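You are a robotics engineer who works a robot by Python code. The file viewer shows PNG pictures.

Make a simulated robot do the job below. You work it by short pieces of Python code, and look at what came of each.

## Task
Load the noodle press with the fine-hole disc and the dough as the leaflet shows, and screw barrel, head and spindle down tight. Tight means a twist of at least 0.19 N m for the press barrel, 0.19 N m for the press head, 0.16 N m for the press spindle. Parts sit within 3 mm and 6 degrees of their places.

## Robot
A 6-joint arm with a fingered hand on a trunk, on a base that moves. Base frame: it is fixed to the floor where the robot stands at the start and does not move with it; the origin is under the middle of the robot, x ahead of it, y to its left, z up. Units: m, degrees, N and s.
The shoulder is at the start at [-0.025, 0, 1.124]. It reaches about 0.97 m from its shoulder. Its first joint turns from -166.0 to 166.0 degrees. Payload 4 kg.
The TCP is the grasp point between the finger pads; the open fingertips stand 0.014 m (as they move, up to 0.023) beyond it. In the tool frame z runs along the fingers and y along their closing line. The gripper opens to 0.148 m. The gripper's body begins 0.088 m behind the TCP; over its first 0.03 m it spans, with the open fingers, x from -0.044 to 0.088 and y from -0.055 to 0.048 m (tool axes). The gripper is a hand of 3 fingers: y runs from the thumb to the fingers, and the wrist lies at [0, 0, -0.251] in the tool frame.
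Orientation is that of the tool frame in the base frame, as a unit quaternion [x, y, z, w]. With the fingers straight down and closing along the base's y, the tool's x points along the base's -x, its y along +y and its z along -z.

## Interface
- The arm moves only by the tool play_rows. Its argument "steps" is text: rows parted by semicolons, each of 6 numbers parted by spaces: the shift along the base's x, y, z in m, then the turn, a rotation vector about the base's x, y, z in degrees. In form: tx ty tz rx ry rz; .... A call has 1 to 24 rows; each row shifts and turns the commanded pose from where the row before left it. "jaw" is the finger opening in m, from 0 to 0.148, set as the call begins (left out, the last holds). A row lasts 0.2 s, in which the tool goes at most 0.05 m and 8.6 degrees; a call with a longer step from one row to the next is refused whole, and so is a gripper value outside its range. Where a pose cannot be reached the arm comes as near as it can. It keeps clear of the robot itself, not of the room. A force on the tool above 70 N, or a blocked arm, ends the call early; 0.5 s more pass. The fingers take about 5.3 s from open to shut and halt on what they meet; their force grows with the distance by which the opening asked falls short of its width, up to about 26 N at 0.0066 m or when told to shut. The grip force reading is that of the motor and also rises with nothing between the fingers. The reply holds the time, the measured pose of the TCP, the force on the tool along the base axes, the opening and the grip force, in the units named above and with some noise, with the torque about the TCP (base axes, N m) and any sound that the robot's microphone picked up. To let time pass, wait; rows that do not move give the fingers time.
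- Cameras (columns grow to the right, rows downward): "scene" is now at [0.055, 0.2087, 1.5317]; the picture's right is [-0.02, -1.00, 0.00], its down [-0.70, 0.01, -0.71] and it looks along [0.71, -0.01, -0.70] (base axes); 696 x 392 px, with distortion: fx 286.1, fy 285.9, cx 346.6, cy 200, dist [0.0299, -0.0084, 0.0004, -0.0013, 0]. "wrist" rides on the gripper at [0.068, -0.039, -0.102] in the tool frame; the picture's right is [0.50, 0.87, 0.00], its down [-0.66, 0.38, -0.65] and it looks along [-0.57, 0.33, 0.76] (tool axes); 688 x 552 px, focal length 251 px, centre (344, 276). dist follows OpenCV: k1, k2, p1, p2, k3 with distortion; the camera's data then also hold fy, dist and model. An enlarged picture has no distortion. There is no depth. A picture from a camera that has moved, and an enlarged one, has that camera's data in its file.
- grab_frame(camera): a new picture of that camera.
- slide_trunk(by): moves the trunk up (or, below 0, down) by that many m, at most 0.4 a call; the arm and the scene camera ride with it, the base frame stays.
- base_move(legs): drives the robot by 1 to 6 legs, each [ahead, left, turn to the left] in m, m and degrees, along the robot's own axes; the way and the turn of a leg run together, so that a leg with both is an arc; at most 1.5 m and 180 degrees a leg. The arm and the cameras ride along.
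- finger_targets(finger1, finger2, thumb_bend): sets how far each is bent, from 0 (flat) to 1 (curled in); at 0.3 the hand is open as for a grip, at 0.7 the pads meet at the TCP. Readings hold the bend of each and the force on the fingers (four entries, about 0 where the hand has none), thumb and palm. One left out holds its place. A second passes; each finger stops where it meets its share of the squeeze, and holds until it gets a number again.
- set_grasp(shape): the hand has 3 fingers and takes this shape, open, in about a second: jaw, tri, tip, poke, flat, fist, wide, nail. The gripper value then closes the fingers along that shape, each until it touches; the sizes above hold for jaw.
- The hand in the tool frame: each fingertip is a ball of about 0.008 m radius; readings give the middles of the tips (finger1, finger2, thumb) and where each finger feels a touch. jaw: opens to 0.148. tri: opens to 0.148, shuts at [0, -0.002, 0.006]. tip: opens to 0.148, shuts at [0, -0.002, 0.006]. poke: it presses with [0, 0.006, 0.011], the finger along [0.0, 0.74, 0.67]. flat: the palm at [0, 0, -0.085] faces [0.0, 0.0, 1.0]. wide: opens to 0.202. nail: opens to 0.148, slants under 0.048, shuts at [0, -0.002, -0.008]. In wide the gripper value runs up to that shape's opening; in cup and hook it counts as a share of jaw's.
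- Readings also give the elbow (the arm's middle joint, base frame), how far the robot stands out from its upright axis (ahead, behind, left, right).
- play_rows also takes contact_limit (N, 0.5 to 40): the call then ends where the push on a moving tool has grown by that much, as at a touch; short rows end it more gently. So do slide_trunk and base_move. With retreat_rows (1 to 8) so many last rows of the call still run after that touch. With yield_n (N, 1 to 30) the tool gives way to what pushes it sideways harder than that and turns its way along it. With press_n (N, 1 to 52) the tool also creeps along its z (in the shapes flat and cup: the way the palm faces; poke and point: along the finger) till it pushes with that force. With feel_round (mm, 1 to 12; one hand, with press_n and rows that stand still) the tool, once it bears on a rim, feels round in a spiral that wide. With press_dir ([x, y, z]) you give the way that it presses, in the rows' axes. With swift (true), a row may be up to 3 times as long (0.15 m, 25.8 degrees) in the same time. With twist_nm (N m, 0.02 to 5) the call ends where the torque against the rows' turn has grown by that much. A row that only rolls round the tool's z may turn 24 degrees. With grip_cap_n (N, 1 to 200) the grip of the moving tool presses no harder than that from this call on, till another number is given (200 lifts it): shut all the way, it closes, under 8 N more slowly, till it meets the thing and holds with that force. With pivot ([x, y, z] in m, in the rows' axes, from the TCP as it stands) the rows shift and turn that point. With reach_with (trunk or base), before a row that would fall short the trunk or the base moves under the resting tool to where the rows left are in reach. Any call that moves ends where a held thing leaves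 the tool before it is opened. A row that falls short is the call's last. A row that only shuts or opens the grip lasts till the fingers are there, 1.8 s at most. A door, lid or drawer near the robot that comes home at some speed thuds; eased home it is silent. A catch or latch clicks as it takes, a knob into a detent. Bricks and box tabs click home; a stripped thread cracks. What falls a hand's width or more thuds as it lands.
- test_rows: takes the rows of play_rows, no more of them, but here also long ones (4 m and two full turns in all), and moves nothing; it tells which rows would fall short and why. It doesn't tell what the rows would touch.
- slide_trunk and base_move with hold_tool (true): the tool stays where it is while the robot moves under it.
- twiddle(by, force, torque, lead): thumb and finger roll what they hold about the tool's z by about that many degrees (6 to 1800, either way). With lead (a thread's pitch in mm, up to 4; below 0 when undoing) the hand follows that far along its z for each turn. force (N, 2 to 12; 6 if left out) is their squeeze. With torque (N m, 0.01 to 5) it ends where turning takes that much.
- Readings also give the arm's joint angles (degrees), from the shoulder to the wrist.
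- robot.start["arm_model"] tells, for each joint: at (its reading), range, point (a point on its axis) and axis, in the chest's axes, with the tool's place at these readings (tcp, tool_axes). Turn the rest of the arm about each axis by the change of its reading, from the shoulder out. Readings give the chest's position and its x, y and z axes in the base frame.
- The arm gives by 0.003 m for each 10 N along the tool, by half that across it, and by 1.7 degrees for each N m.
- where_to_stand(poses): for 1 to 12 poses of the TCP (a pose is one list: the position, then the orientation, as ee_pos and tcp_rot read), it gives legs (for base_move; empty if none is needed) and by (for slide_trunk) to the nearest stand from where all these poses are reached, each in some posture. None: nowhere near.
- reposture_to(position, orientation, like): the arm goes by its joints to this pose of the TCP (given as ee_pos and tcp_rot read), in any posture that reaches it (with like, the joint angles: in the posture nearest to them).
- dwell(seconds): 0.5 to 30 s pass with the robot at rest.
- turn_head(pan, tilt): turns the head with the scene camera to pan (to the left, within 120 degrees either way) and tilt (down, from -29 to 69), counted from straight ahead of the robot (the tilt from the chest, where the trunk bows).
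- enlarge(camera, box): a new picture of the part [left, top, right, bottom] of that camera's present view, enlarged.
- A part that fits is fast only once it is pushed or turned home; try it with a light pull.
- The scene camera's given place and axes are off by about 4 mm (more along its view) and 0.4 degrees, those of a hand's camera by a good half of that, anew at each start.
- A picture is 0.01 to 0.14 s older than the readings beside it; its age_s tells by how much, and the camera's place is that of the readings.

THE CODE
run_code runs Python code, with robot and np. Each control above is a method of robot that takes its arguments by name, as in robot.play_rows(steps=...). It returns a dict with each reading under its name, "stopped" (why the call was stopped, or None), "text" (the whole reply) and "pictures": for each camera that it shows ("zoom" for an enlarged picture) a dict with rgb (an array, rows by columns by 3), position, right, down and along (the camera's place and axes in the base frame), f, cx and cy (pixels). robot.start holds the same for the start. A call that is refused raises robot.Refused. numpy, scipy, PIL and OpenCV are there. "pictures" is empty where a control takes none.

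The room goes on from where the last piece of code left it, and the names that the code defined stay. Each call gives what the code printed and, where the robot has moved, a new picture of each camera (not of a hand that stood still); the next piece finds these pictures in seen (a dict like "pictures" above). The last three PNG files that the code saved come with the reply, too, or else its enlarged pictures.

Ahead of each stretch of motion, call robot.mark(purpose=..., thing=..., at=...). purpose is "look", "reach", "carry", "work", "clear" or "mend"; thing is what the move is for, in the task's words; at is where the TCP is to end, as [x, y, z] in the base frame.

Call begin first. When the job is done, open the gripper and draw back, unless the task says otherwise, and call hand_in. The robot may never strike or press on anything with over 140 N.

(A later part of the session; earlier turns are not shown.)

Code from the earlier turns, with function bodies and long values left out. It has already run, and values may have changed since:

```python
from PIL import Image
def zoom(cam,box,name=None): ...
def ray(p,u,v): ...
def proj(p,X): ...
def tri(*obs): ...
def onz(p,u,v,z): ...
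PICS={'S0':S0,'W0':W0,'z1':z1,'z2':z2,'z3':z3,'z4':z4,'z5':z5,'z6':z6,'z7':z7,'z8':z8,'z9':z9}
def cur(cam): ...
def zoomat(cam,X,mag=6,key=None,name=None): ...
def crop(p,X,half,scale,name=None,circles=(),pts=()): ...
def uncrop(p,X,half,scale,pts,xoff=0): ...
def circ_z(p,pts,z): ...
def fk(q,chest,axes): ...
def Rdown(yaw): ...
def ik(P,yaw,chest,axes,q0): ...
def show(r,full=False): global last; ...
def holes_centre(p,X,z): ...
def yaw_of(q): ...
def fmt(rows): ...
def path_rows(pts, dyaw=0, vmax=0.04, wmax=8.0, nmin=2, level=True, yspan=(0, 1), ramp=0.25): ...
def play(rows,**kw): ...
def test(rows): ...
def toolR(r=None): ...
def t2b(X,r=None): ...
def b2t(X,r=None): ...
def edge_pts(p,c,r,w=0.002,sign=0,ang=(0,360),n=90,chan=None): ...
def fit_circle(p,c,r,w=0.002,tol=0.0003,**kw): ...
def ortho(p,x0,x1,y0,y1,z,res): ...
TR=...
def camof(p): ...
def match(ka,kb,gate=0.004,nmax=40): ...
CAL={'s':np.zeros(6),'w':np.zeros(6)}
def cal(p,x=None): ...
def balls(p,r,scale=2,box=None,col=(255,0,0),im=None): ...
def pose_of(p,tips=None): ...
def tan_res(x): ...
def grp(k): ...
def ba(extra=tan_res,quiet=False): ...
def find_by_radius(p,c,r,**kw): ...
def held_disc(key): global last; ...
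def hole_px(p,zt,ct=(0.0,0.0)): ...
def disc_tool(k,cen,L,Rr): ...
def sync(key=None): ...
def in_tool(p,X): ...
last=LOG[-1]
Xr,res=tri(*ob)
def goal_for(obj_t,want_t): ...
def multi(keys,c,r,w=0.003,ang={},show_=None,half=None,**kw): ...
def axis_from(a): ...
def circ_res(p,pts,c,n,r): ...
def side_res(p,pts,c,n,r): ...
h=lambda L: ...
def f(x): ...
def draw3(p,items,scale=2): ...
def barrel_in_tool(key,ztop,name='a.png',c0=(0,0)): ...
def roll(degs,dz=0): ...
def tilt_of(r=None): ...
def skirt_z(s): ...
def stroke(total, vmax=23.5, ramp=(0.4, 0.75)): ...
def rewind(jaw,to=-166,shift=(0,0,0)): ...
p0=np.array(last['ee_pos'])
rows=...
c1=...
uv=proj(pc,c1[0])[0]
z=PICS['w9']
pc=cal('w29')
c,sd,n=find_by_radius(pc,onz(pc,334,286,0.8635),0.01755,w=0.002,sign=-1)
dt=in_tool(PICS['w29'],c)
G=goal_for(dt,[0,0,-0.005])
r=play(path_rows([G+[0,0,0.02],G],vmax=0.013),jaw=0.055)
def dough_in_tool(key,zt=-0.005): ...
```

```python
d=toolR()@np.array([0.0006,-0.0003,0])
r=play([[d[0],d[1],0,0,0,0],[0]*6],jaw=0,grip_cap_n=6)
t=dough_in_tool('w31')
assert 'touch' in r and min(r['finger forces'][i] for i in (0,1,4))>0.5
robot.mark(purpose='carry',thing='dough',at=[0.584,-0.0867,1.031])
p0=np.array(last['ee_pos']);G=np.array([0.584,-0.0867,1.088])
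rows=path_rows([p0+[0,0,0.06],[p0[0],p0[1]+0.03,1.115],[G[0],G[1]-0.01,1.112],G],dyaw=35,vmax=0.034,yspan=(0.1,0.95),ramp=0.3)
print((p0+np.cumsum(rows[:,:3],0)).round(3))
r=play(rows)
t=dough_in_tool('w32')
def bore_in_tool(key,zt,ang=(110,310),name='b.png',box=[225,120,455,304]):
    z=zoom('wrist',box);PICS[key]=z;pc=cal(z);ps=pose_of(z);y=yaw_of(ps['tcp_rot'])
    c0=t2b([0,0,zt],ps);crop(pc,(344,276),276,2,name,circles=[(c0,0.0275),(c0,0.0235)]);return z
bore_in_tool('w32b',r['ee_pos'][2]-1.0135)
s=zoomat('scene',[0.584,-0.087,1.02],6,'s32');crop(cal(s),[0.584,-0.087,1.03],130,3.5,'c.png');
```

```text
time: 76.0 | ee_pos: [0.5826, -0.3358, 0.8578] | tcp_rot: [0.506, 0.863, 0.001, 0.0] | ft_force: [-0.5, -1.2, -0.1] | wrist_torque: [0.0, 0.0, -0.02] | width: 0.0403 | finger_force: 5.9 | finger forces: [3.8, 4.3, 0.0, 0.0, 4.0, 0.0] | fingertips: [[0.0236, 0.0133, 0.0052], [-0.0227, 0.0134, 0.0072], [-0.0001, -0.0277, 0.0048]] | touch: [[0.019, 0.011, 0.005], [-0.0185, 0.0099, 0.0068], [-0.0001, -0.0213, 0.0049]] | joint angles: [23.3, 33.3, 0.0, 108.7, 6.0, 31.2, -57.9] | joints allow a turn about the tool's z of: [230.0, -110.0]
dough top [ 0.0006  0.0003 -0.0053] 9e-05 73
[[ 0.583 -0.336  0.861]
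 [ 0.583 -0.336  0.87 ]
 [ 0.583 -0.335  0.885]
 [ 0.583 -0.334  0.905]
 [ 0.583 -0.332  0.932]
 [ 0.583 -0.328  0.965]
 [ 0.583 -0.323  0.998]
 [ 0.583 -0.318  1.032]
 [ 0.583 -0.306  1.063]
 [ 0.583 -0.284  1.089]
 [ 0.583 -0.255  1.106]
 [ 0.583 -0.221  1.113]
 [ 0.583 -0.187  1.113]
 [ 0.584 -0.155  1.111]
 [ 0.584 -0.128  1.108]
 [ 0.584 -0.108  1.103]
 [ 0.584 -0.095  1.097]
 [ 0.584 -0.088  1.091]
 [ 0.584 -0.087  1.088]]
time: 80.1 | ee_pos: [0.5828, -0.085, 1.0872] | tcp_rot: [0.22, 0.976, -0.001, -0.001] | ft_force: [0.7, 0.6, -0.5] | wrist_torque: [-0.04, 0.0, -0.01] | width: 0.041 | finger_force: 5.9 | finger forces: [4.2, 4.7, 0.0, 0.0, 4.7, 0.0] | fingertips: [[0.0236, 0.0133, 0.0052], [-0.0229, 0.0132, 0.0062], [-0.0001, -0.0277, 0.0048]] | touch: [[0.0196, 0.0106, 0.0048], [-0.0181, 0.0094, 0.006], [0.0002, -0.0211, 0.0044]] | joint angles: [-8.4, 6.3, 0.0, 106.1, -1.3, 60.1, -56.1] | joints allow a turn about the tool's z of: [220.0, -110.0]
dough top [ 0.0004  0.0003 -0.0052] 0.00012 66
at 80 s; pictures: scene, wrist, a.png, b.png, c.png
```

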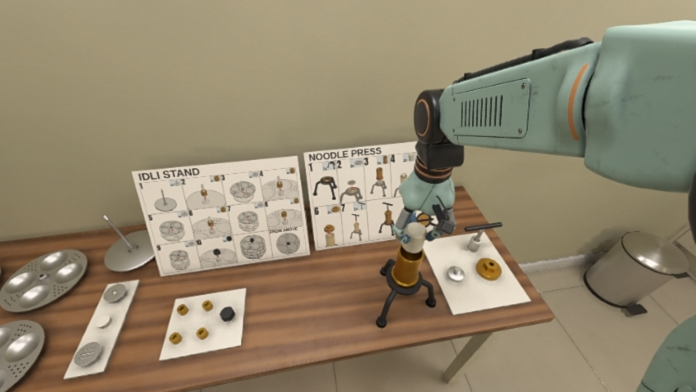

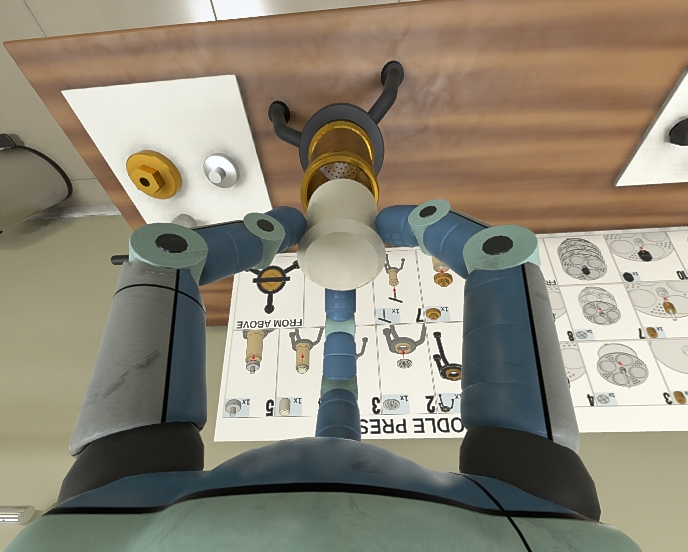

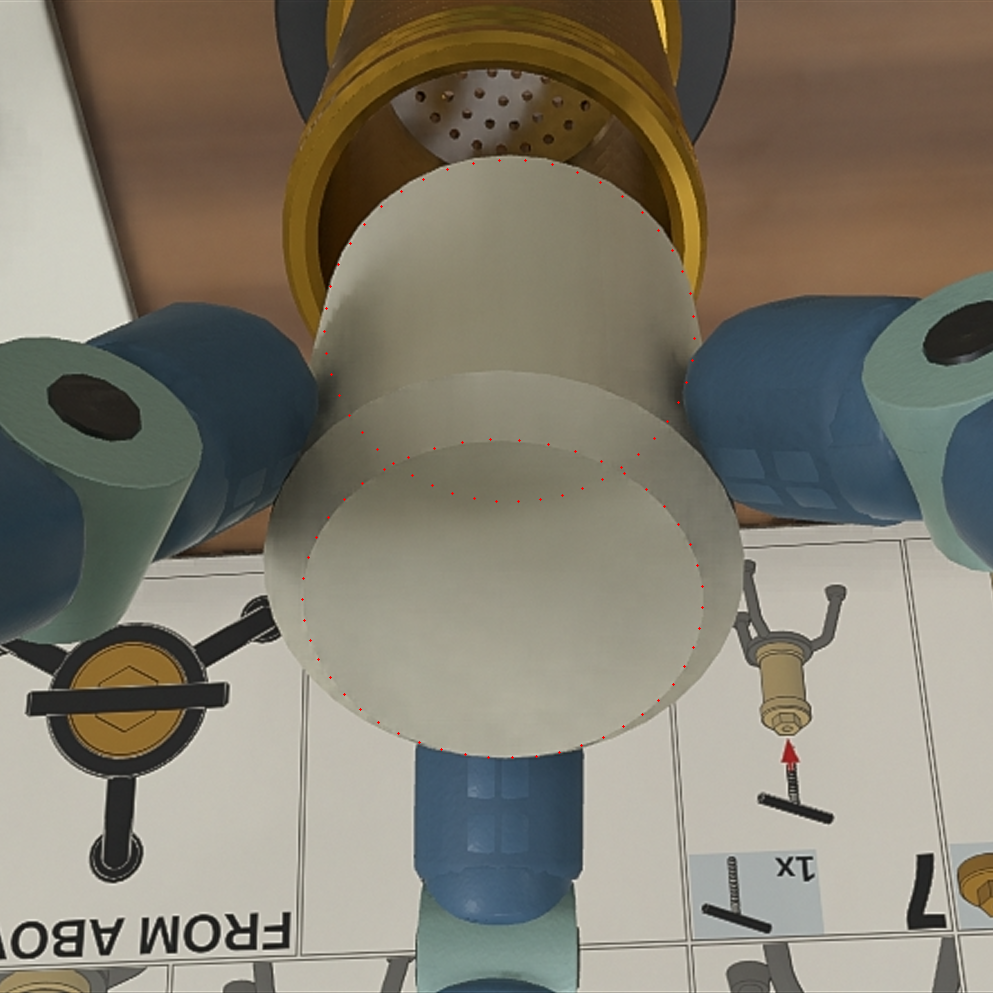

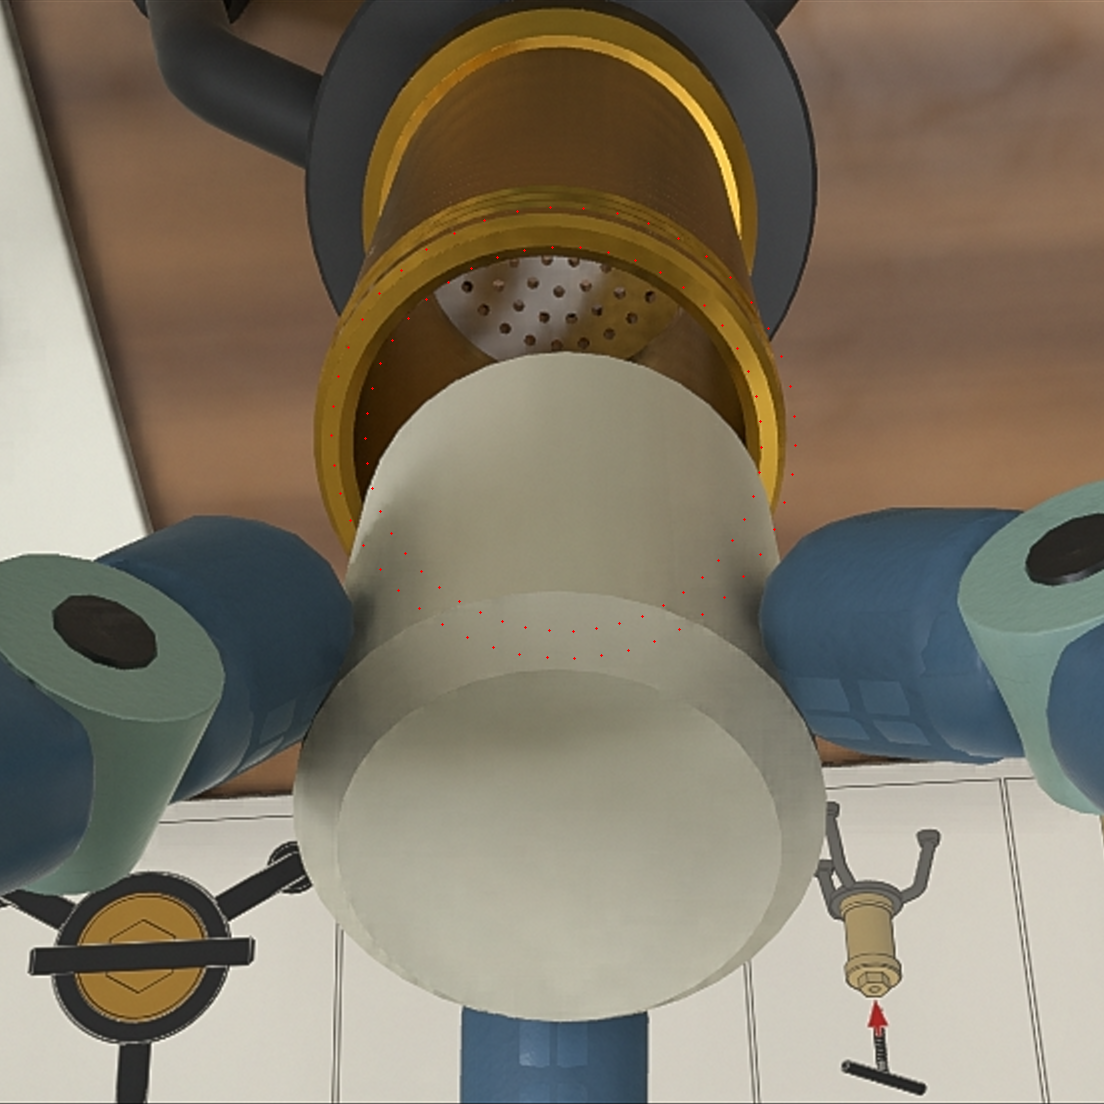

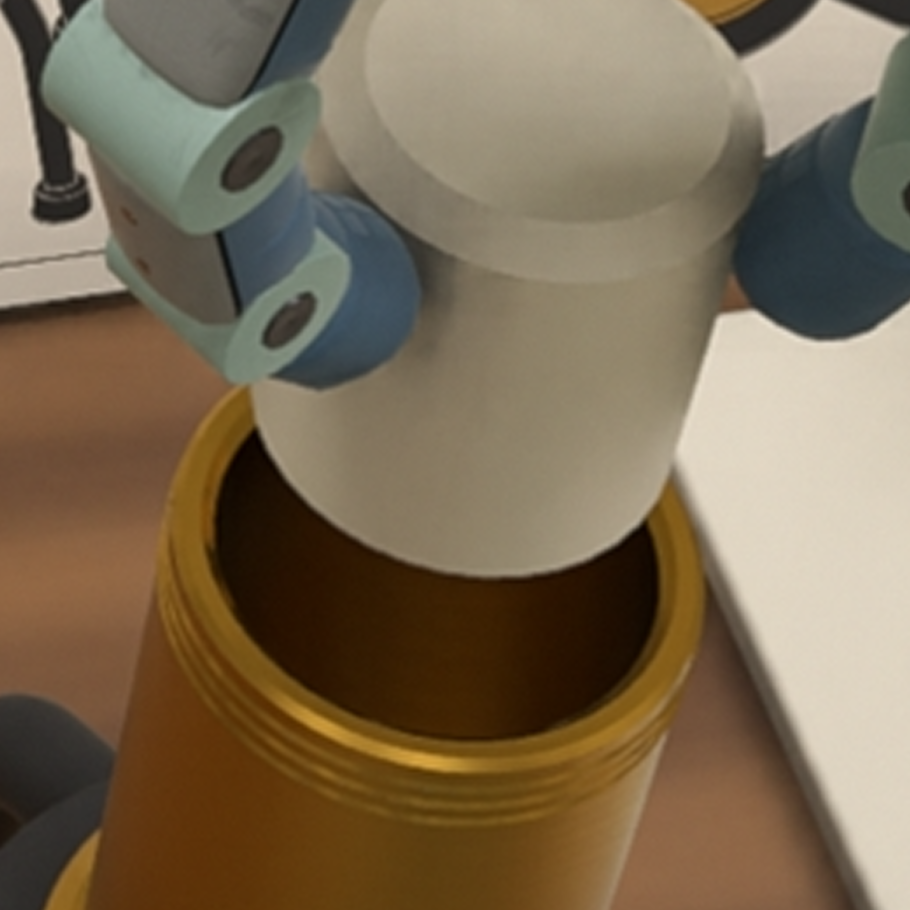

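```python
PICS['w32_parts']=zoom('wrist',[115,125,253,236])
z=PICS['w32b'];pc=cal(z);ps=pose_of(z);y=yaw_of(ps['tcp_rot'])
for zt in (0.072,0.074):
    c1=fit_circle(pc,t2b([-0.001,-0.0013,zt],ps),0.0235,w=0.0015,sign=1,ang=(y+105,y+315));print(in_tool(z,c1[0]),c1[1:])
    c2=fit_circle(pc,t2b([-0.001,-0.0013,zt+0.091],ps),0.0325,w=0.0015,sign=-1,ang=(y+115,y+305));print(' skirt',in_tool(z,c2[0]),c2[1:])
bt=in_tool(z,c1[0]);print(t2b(bt))
d=toolR()@np.array([bt[0]-0.0005+0.0003,bt[1]-0.0003,0]);print(d)
rows=[[d[0]*.4,d[1]*.4,-0.003,0,0,0],[d[0]*.6,d[1]*.6,-0.005,0,0,0]]+[[0,0,-0.005,0,0,0]]*9+[[0,0,-0.0025,0,0,0],[0,0,-0.001,0,0,0]]
r=play(rows,contact_limit=3)
t=dough_in_tool('w33')
s=zoomat('scene',[0.584,-0.087,1.02],6,'s33');crop(cal(s),[0.584,-0.087,1.02],130,3.5,'c.png');
```

```text
[-0.0016 -0.0009  0.072 ] (0.02496, 7e-05, 89)
 skirt [-0.0014 -0.0011  0.163 ] (0.03237, 6e-05, 87)
[-0.0024 -0.0006  0.074 ] (0.02524, 7e-05, 89)
 skirt [-0.0019 -0.0008  0.165 ] (0.03262, 6e-05, 87)
[ 0.5845 -0.0866  1.0132]
[ 0.0019 -0.0019 -0.    ]
time: 83.0 | ee_pos: [0.5867, -0.0875, 1.0323] | tcp_rot: [0.22, 0.976, -0.001, -0.001] | ft_force: [-0.6, -0.5, -0.6] | wrist_torque: [-0.01, 0.01, -0.03] | width: 0.0406 | finger_force: 6.2 | finger forces: [4.3, 4.4, 0.1, 0.0, 5.1, 0.0] | fingertips: [[0.0236, 0.0133, 0.0052], [-0.0229, 0.0132, 0.0062], [-0.0001, -0.0277, 0.0048]] | touch: [[0.0182, 0.0113, 0.0049], [-0.0182, 0.0099, 0.0061], [0.0003, -0.0207, 0.0042]] | joint angles: [-7.9, 10.8, 0.0, 110.0, -1.3, 51.8, -56.4] | joints allow a turn about the tool's z of: [220.0, -110.0]
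dough top [-0.      0.0007 -0.0045] 0.00015 67
at 83 s; pictures: scene, wrist, a.png, c.png
```

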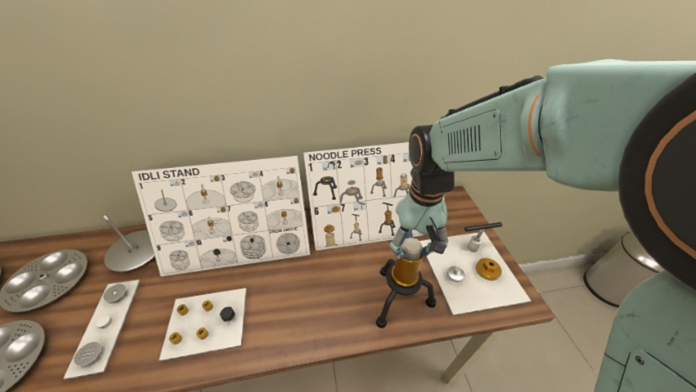

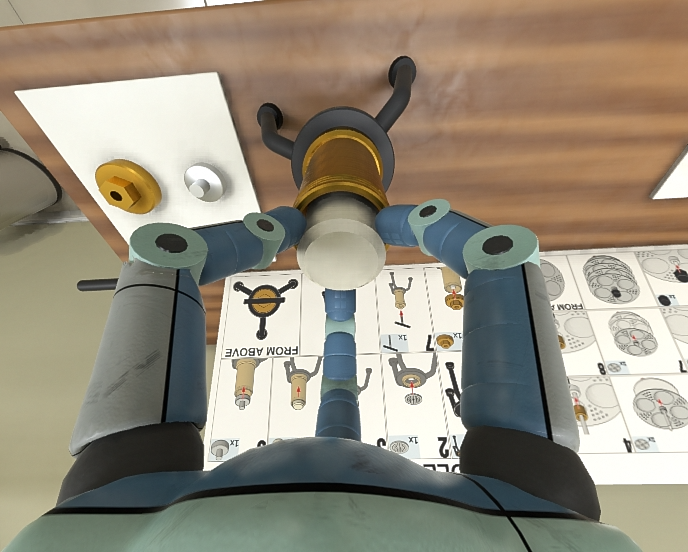

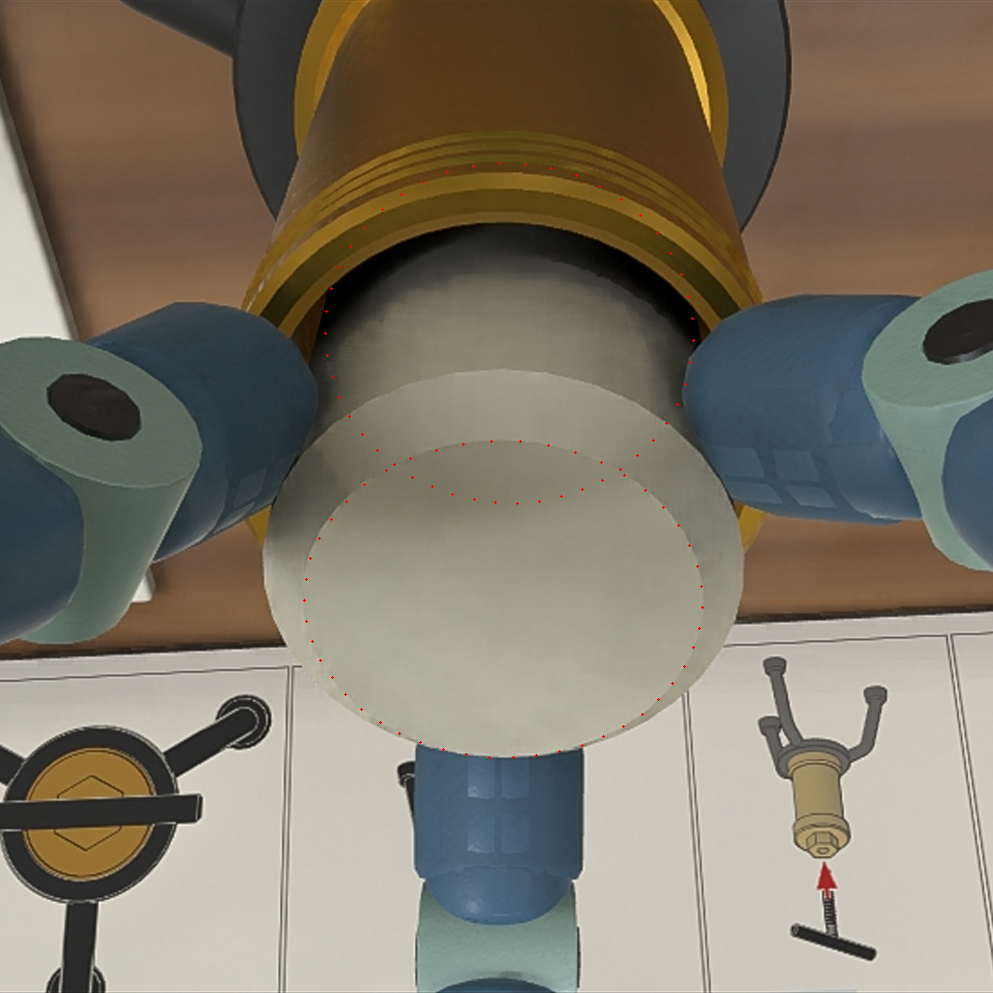

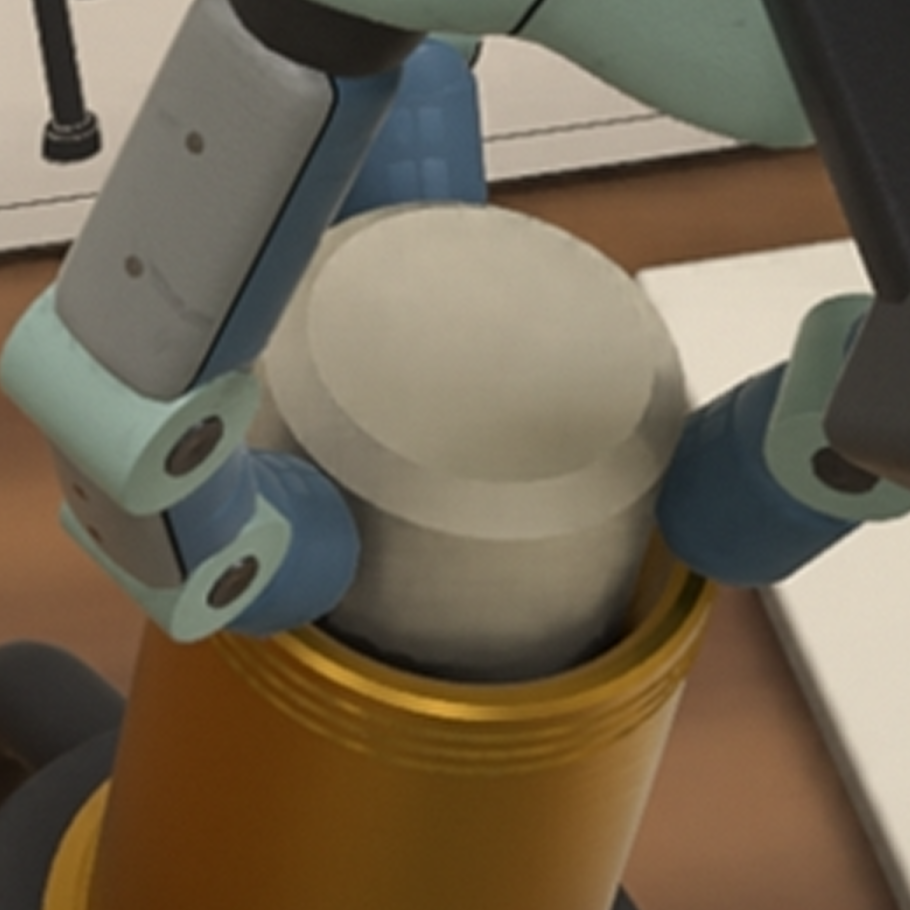

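```python
robot.mark(purpose='clear',thing='dough',at=[0.586,-0.0875,1.031])
r=play([[0]*6],jaw=0.048)
z=zoom('wrist',[225,120,455,304],'a.png');PICS['w34']=z;pc=cal(z);ps=pose_of(z)
for zt in (0.015,0.017,0.019):
    c1=fit_circle(pc,t2b([0.001,0,zt],ps),0.0247,w=0.0015,sign=1,ang=(y+105,y+315));print(in_tool(z,c1[0]),c1[1:])
PICS['w34_parts']=zoom('wrist',[85,130,235,250],'b.png')
s=zoomat('scene',[0.584,-0.087,1.02],6,'s34');crop(cal(s),[0.584,-0.087,1.01],130,3.5,'c.png');
```

```text
time: 84.1 | ee_pos: [0.5868, -0.0874, 1.0328] | tcp_rot: [0.22, 0.976, 0.0, -0.001] | ft_force: [0.5, -0.5, 0.7] | mean force: [0.23, -0.14, -0.24] | wrist_torque: [-0.01, 0.0, -0.02] | width: 0.0476 | finger_force: 0.0 | finger forces: [0.0, 0.0, 0.0, 0.0, 0.1, 0.1] | fingertips: [[0.0271, 0.0149, 0.0051], [-0.0269, 0.016, 0.0061], [-0.0006, -0.031, 0.0062]] | joint angles: [-8.0, 10.8, 0.0, 110.0, -1.3, 51.8, -56.4] | joints allow a turn about the tool's z of: [220.0, -110.0]
[ 0.0028 -0.0013  0.015 ] (0.02444, 0.00016, 51)
[ 0.0023 -0.0011  0.017 ] (0.0249, 0.00015, 54)
[ 0.0029 -0.0014  0.019 ] (0.02378, 0.00016, 69)
at 84 s; pictures: scene, wrist, a.png, b.png, c.png
```

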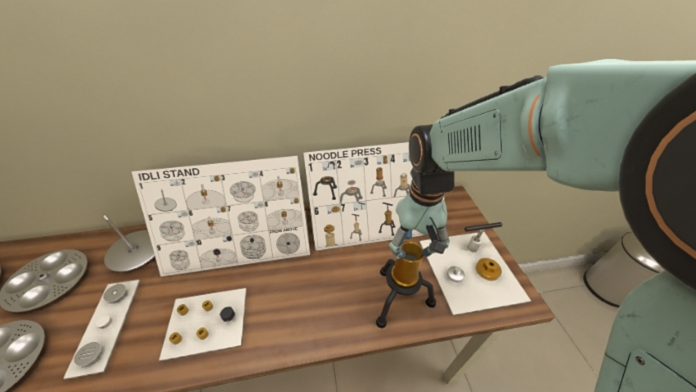

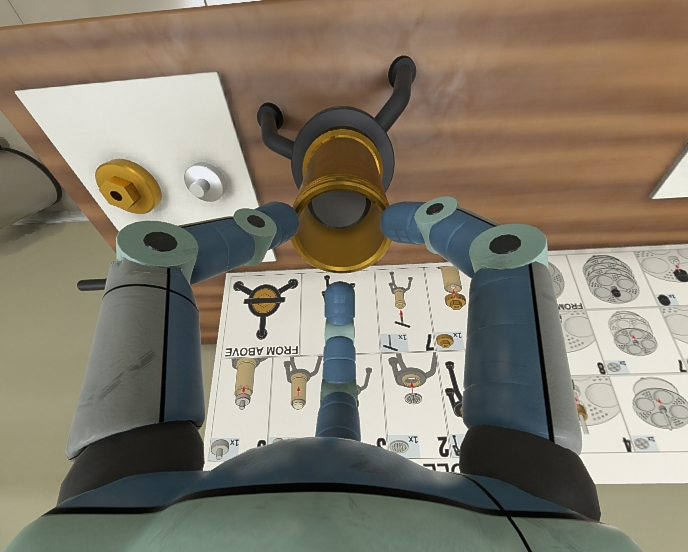

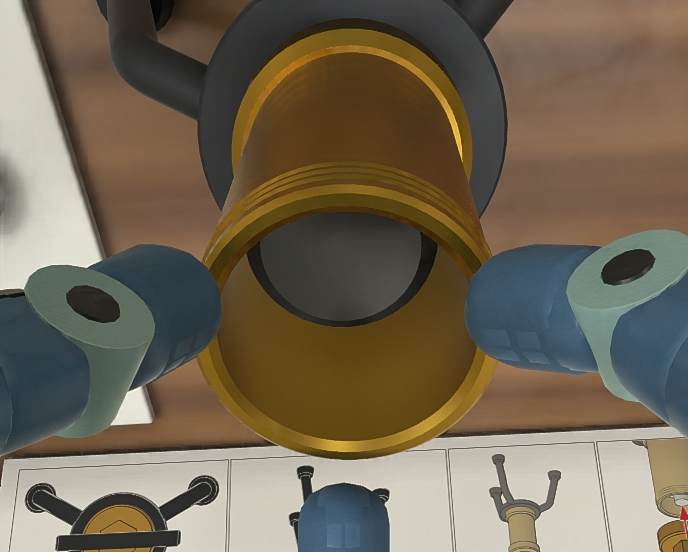

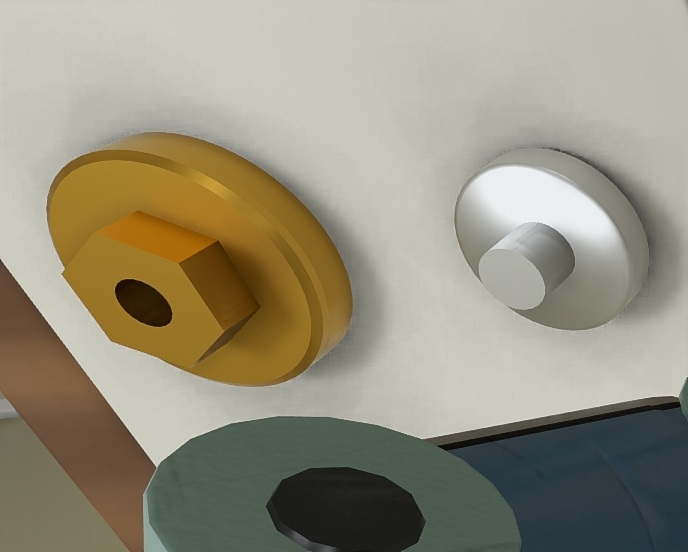

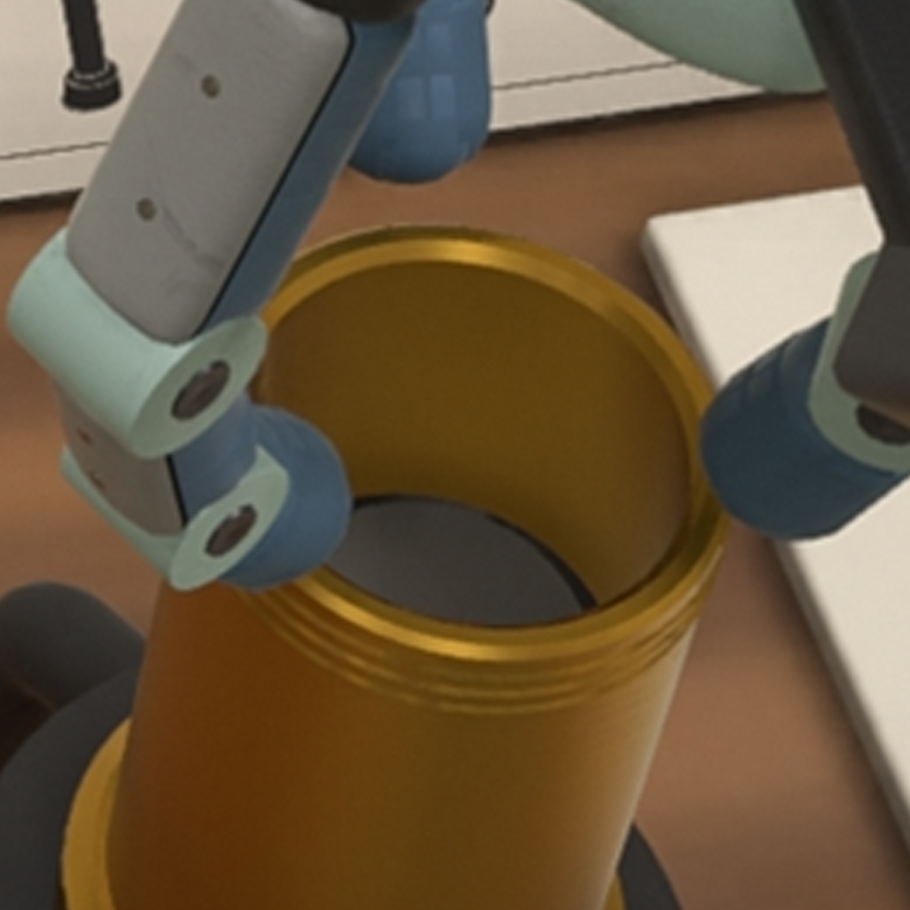

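```python
for zt in (0.053,0.056,0.059):
    c1=circ_z(pc,[(259,248),(275,293),(340,321),(400,298),(422,245)],t2b([0,0,zt],ps)[2]);print('dough',in_tool(z,c1[0]),c1[1:])
for zt in (0.018,0.02):
    c1=fit_circle(pc,t2b([0.002,-0.001,zt],ps),0.0275,w=0.0012,ang=(y-50,y+110));print('rim',in_tool(z,c1[0]),c1[1:],t2b(in_tool(z,c1[0])))
TR['piston'].append(('w34_parts',512,279));TR['headtop'].append(('w34_parts',143,303))
for n in ('piston','headtop'):print(n,tri(*[(cal(k),u,v) for k,u,v in TR[n]]))
PT=tri(*[(cal(k),u,v) for k,u,v in TR['piston']])[0]
p0=np.array(last['ee_pos']);G=np.array([PT[0]+0.002,PT[1],0.878])
robot.mark(purpose='reach',thing='press piston',at=[float(PT[0]),float(PT[1]),0.841])
rows=path_rows([[p0[0],p0[1]-0.005,1.062],[G[0]-0.005,G[1],1.035],G],dyaw=30,vmax=0.032,yspan=(0.05,0.85),ramp=0.3)
print((p0+np.cumsum(rows[:,:3],0)).round(3))
r=play(rows,jaw=0.032)
z=zoomat('wrist',[PT[0],PT[1],0.83],4,'w35','a.png')
```

```text
dough [ 0.0025 -0.0036  0.053 ] (np.float64(0.01749), 0.00021)
dough [ 0.0013 -0.0029  0.056 ] (np.float64(0.01784), 0.00022)
dough [ 0.     -0.0023  0.059 ] (np.float64(0.01818), 0.00022)
rim [ 0.0026 -0.0012  0.018 ] (0.02796, 0.00014, 81) [ 0.5839 -0.0873  1.0148]
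rim [ 0.0015 -0.0006  0.02  ] (0.02833, 0.00016, 87) [ 0.5852 -0.0873  1.0128]
piston (array([ 0.6432, -0.2555,  0.8434]), [0.0004, 0.0001, 0.0004, 0.0008])
headtop (array([ 0.658 , -0.3547,  0.8426]), [0.0004, 0.0008, 0.0005, 0.0004, 0.0007, 0.0007, 0.0003, 0.0002])
[[ 0.587 -0.088  1.036]
 [ 0.589 -0.095  1.045]
 [ 0.594 -0.112  1.051]
 [ 0.601 -0.137  1.053]
 [ 0.611 -0.166  1.05 ]
 [ 0.621 -0.195  1.042]
 [ 0.629 -0.219  1.024]
 [ 0.635 -0.236  0.998]
 [ 0.639 -0.246  0.968]
 [ 0.642 -0.252  0.938]
 [ 0.644 -0.255  0.912]
 [ 0.645 -0.255  0.893]
 [ 0.645 -0.256  0.882]
 [ 0.645 -0.256  0.878]]
time: 87.3 | ee_pos: [0.6448, -0.2541, 0.8772] | tcp_rot: [-0.037, 0.999, -0.001, 0.001] | ft_force: [-0.4, 0.4, 0.0] | wrist_torque: [0.03, 0.04, 0.02] | width: 0.0313 | finger_force: 0.0 | finger forces: [0.0, 0.1, 0.0, 0.1, 0.0, 0.0] | fingertips: [[0.0198, 0.012, 0.0058], [-0.0214, 0.012, 0.0057], [0.0, -0.0233, 0.0057]] | joint angles: [12.2, 33.9, 0.0, 101.5, 2.5, 37.0, -108.8] | joints allow a turn about the tool's z of: [280.0, -60.0]
at 87 s; pictures: scene, wrist, a.png
```

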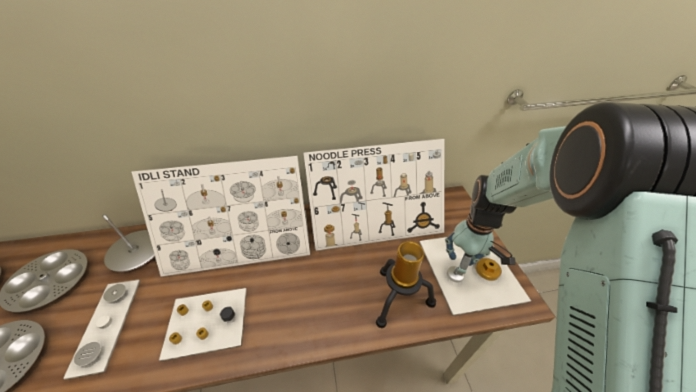

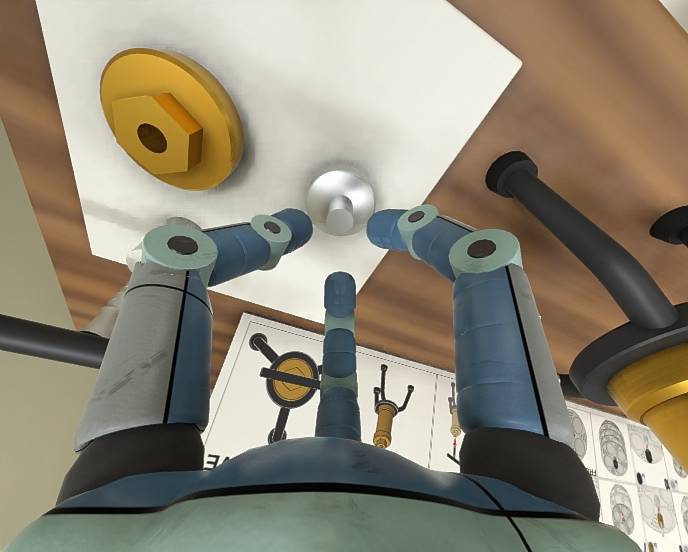

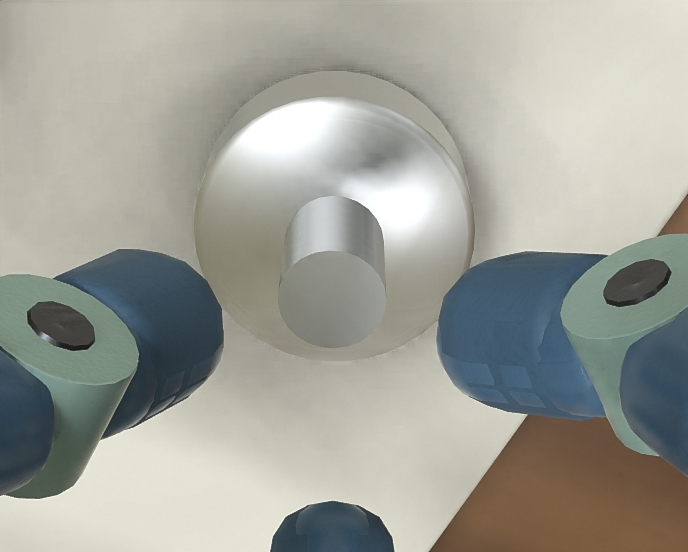

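```python
PICS['w35_head']=zoom('wrist',[75,35,275,195])
pc=cal('w35');c,sd,n=find_by_radius(pc,onz(pc,332,300,0.843),0.008,w=0.0012);kt=in_tool(PICS['w35'],c);print(c,kt,sd,n)
for dz in (0.02,0.023): print(circ_z(pc,[(194,232),(335,97),(475,232),(335,361)],c[2]-dz))
for dz in (0.032,0.035): print(circ_z(pc,[(225,125),(270,86),(335,70),(400,86),(447,127)],c[2]-dz))
G=goal_for(kt,[0,0,-0.001]);robot.mark(purpose='reach',thing='press piston',at=G.tolist())
r=play(path_rows([G+[0,0,0.02],G],vmax=0.012),jaw=0.027)
def knob_in_tool(key,zt=-0.001,name='a.png'):
    z=zoom('wrist',[254,160,426,298]);PICS[key]=z;pc=cal(z);ps=pose_of(z);y=yaw_of(ps['tcp_rot'])
    c,sd,n=find_by_radius(pc,t2b([0,0,zt],ps),0.008,w=0.002);t=in_tool(z,c);print('knob top',t,sd,n)
    c2=fit_circle(pc,t2b([0,0,zt+0.022],ps),0.0227,w=0.0015,ang=(y+150,y+270));print('plate',in_tool(z,c2[0]),c2[1:])
    crop(pc,(344,276),276,1.8,name,circles=[(c,0.008),(c2[0],c2[1])]);return t
knob_in_tool('w36');
```

```text
[ 0.6433 -0.2557  0.8438] [ 0.0007 -0.0013  0.0344] 8e-05 90
(array([ 0.6433, -0.2556,  0.8238]), np.float64(0.02274), 5e-05)
(array([ 0.6445, -0.2549,  0.8208]), np.float64(0.02318), 5e-05)
(array([ 0.6434, -0.2555,  0.8118]), np.float64(0.02311), 1e-05)
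(array([ 0.6445, -0.2548,  0.8088]), np.float64(0.02353), 1e-05)
time: 88.5 | ee_pos: [0.6433, -0.256, 0.8418] | tcp_rot: [-0.037, 0.999, -0.001, 0.001] | ft_force: [0.5, 0.8, 0.4] | wrist_torque: [-0.01, -0.06, 0.01] | width: 0.027 | finger_force: 0.2 | finger forces: [0.0, 0.1, 0.1, 0.0, 0.0, 0.0] | fingertips: [[0.0173, 0.0098, 0.0056], [-0.0175, 0.0103, 0.0059], [0.0005, -0.0218, 0.0069]] | joint angles: [12.3, 37.8, 0.0, 101.4, 2.8, 33.2, -109.3] | joints allow a turn about the tool's z of: [280.0, -60.0]
knob top [-0.0003  0.0008 -0.0003] 9e-05 84
plate [-0.0006  0.001   0.021 ] (0.02254, 9e-05, 70)
at 89 s; pictures: scene, wrist, a.png
```

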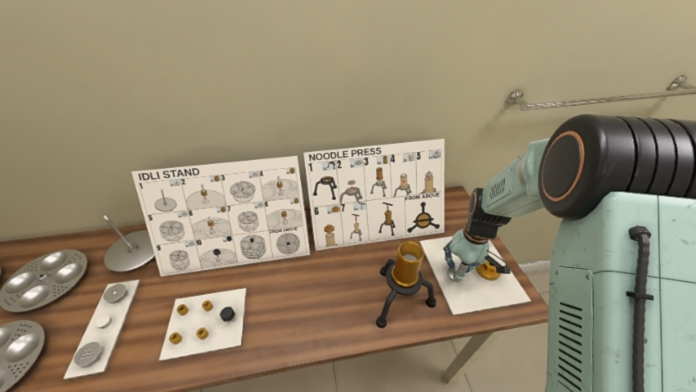

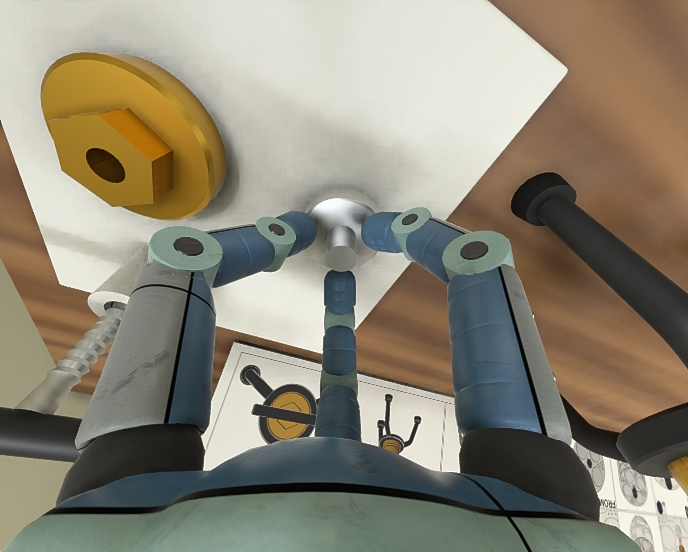

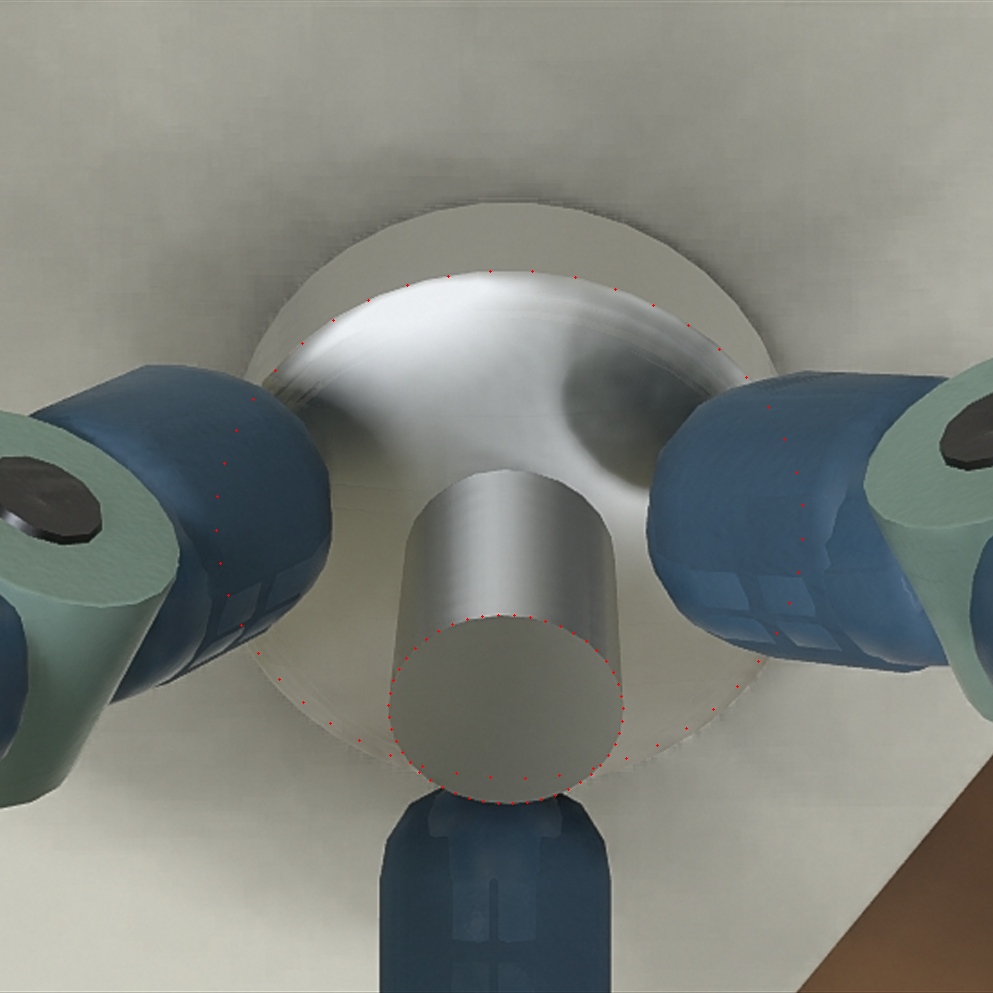

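```python
PICS['w36_head']=zoom('wrist',[20,40,250,224]);PICS['w36_sp']=zoom('wrist',[0,270,230,454])
r=play([[0]*6],jaw=0,grip_cap_n=7)
knob_in_tool('w37',name=None)
assert 'touch' in r and min(r['finger forces'][i] for i in (0,1,4))>0.3
robot.mark(purpose='carry',thing='press piston',at=[0.584,-0.087,1.02])
p0=np.array(last['ee_pos']);G=np.array([0.5843,-0.0872,1.064])
rows=path_rows([p0+[0,0,0.07],[p0[0]-0.005,p0[1]+0.015,1.092],[G[0]+0.003,G[1]-0.008,1.087],G],dyaw=40,vmax=0.034,yspan=(0.25,0.97),ramp=0.3)
print((p0+np.cumsum(rows[:,:3],0)).round(3))
r=play(rows)
knob_in_tool('w38')
z=bore_in_tool('w38b',r['ee_pos'][2]-1.015)
pc=cal(z);ps=pose_of(z);y=yaw_of(ps['tcp_rot']);zt=r['ee_pos'][2]-1.016
c1=fit_circle(pc,t2b([0,0,zt],ps),0.0249,w=0.002,sign=1,ang=(y+115,y+305));print(in_tool(z,c1[0]),c1[1:])
c2=fit_circle(pc,t2b([0,0,zt+0.092],ps),0.0325,w=0.002,sign=-1,ang=(y+115,y+305));print(' skirt',in_tool(z,c2[0]),c2[1:])
s=zoomat('scene',[0.584,-0.087,1.02],6,'s38');crop(cal(s),[0.584,-0.087,1.03],130,3.5,'c.png');
```

```text
time: 90.0 | ee_pos: [0.6433, -0.2559, 0.8418] | tcp_rot: [-0.037, 0.999, -0.002, 0.002] | ft_force: [-0.2, -0.6, -0.5] | mean force: [-0.11, -0.26, 0.27] | wrist_torque: [-0.03, -0.01, -0.03] | width: 0.0112 | finger_force: 4.8 | finger forces: [5.7, 5.6, 0.1, 0.1, 4.9, 0.0] | fingertips: [[0.012, 0.0056, 0.0065], [-0.0131, 0.0079, 0.0062], [0.0, -0.0131, 0.0061]] | touch: [[0.0068, 0.0037, 0.0063], [-0.008, 0.0058, 0.0058], [-0.0007, -0.0073, 0.0059]] | joint angles: [12.3, 37.8, 0.0, 101.4, 2.8, 33.1, -109.3] | joints allow a turn about the tool's z of: [280.0, -60.0]
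knob top [-0.001   0.0005 -0.0003] 6e-05 87
plate [-0.0008  0.0006  0.021 ] (0.02214, 0.00013, 77)
[[ 0.643 -0.256  0.845]
 [ 0.643 -0.256  0.855]
 [ 0.643 -0.256  0.871]
 [ 0.643 -0.255  0.893]
 [ 0.643 -0.254  0.922]
 [ 0.642 -0.252  0.955]
 [ 0.641 -0.25   0.988]
 [ 0.64  -0.246  1.021]
 [ 0.637 -0.236  1.052]
 [ 0.63  -0.216  1.077]
 [ 0.62  -0.187  1.088]
 [ 0.609 -0.156  1.089]
 [ 0.599 -0.129  1.086]
 [ 0.592 -0.108  1.081]
 [ 0.587 -0.095  1.074]
 [ 0.585 -0.089  1.067]
 [ 0.584 -0.087  1.064]]
time: 93.7 | ee_pos: [0.5852, -0.087, 1.0642] | tcp_rot: [-0.378, 0.926, 0.002, -0.001] | ft_force: [0.4, 1.4, -1.6] | wrist_torque: [0.0, 0.0, -0.02] | width: 0.0122 | finger_force: 7.0 | finger forces: [7.1, 6.8, 0.0, 0.1, 5.3, 0.1] | fingertips: [[0.0114, 0.0055, 0.0063], [-0.0131, 0.0079, 0.0062], [-0.0001, -0.0132, 0.0048]] | touch: [[0.006, 0.0035, 0.0059], [-0.0072, 0.0045, 0.0063], [-0.0009, -0.0067, 0.0053]] | joint angles: [-7.9, 8.3, 0.0, 107.7, -1.1, 56.6, -126.5] | joints allow a turn about the tool's z of: [300.0, -40.0]
knob top [-0.0017  0.0009  0.0001] 6e-05 89
plate [-0.0022  0.0008  0.021 ] (0.02318, 3e-05, 89)
[-0.0003  0.001   0.0482] (0.02608, 0.00014, 60)
 skirt [0.0008 0.0011 0.1402] (0.03255, 6e-05, 79)
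at 94 s; pictures: scene, wrist, a.png, b.png, c.png
```

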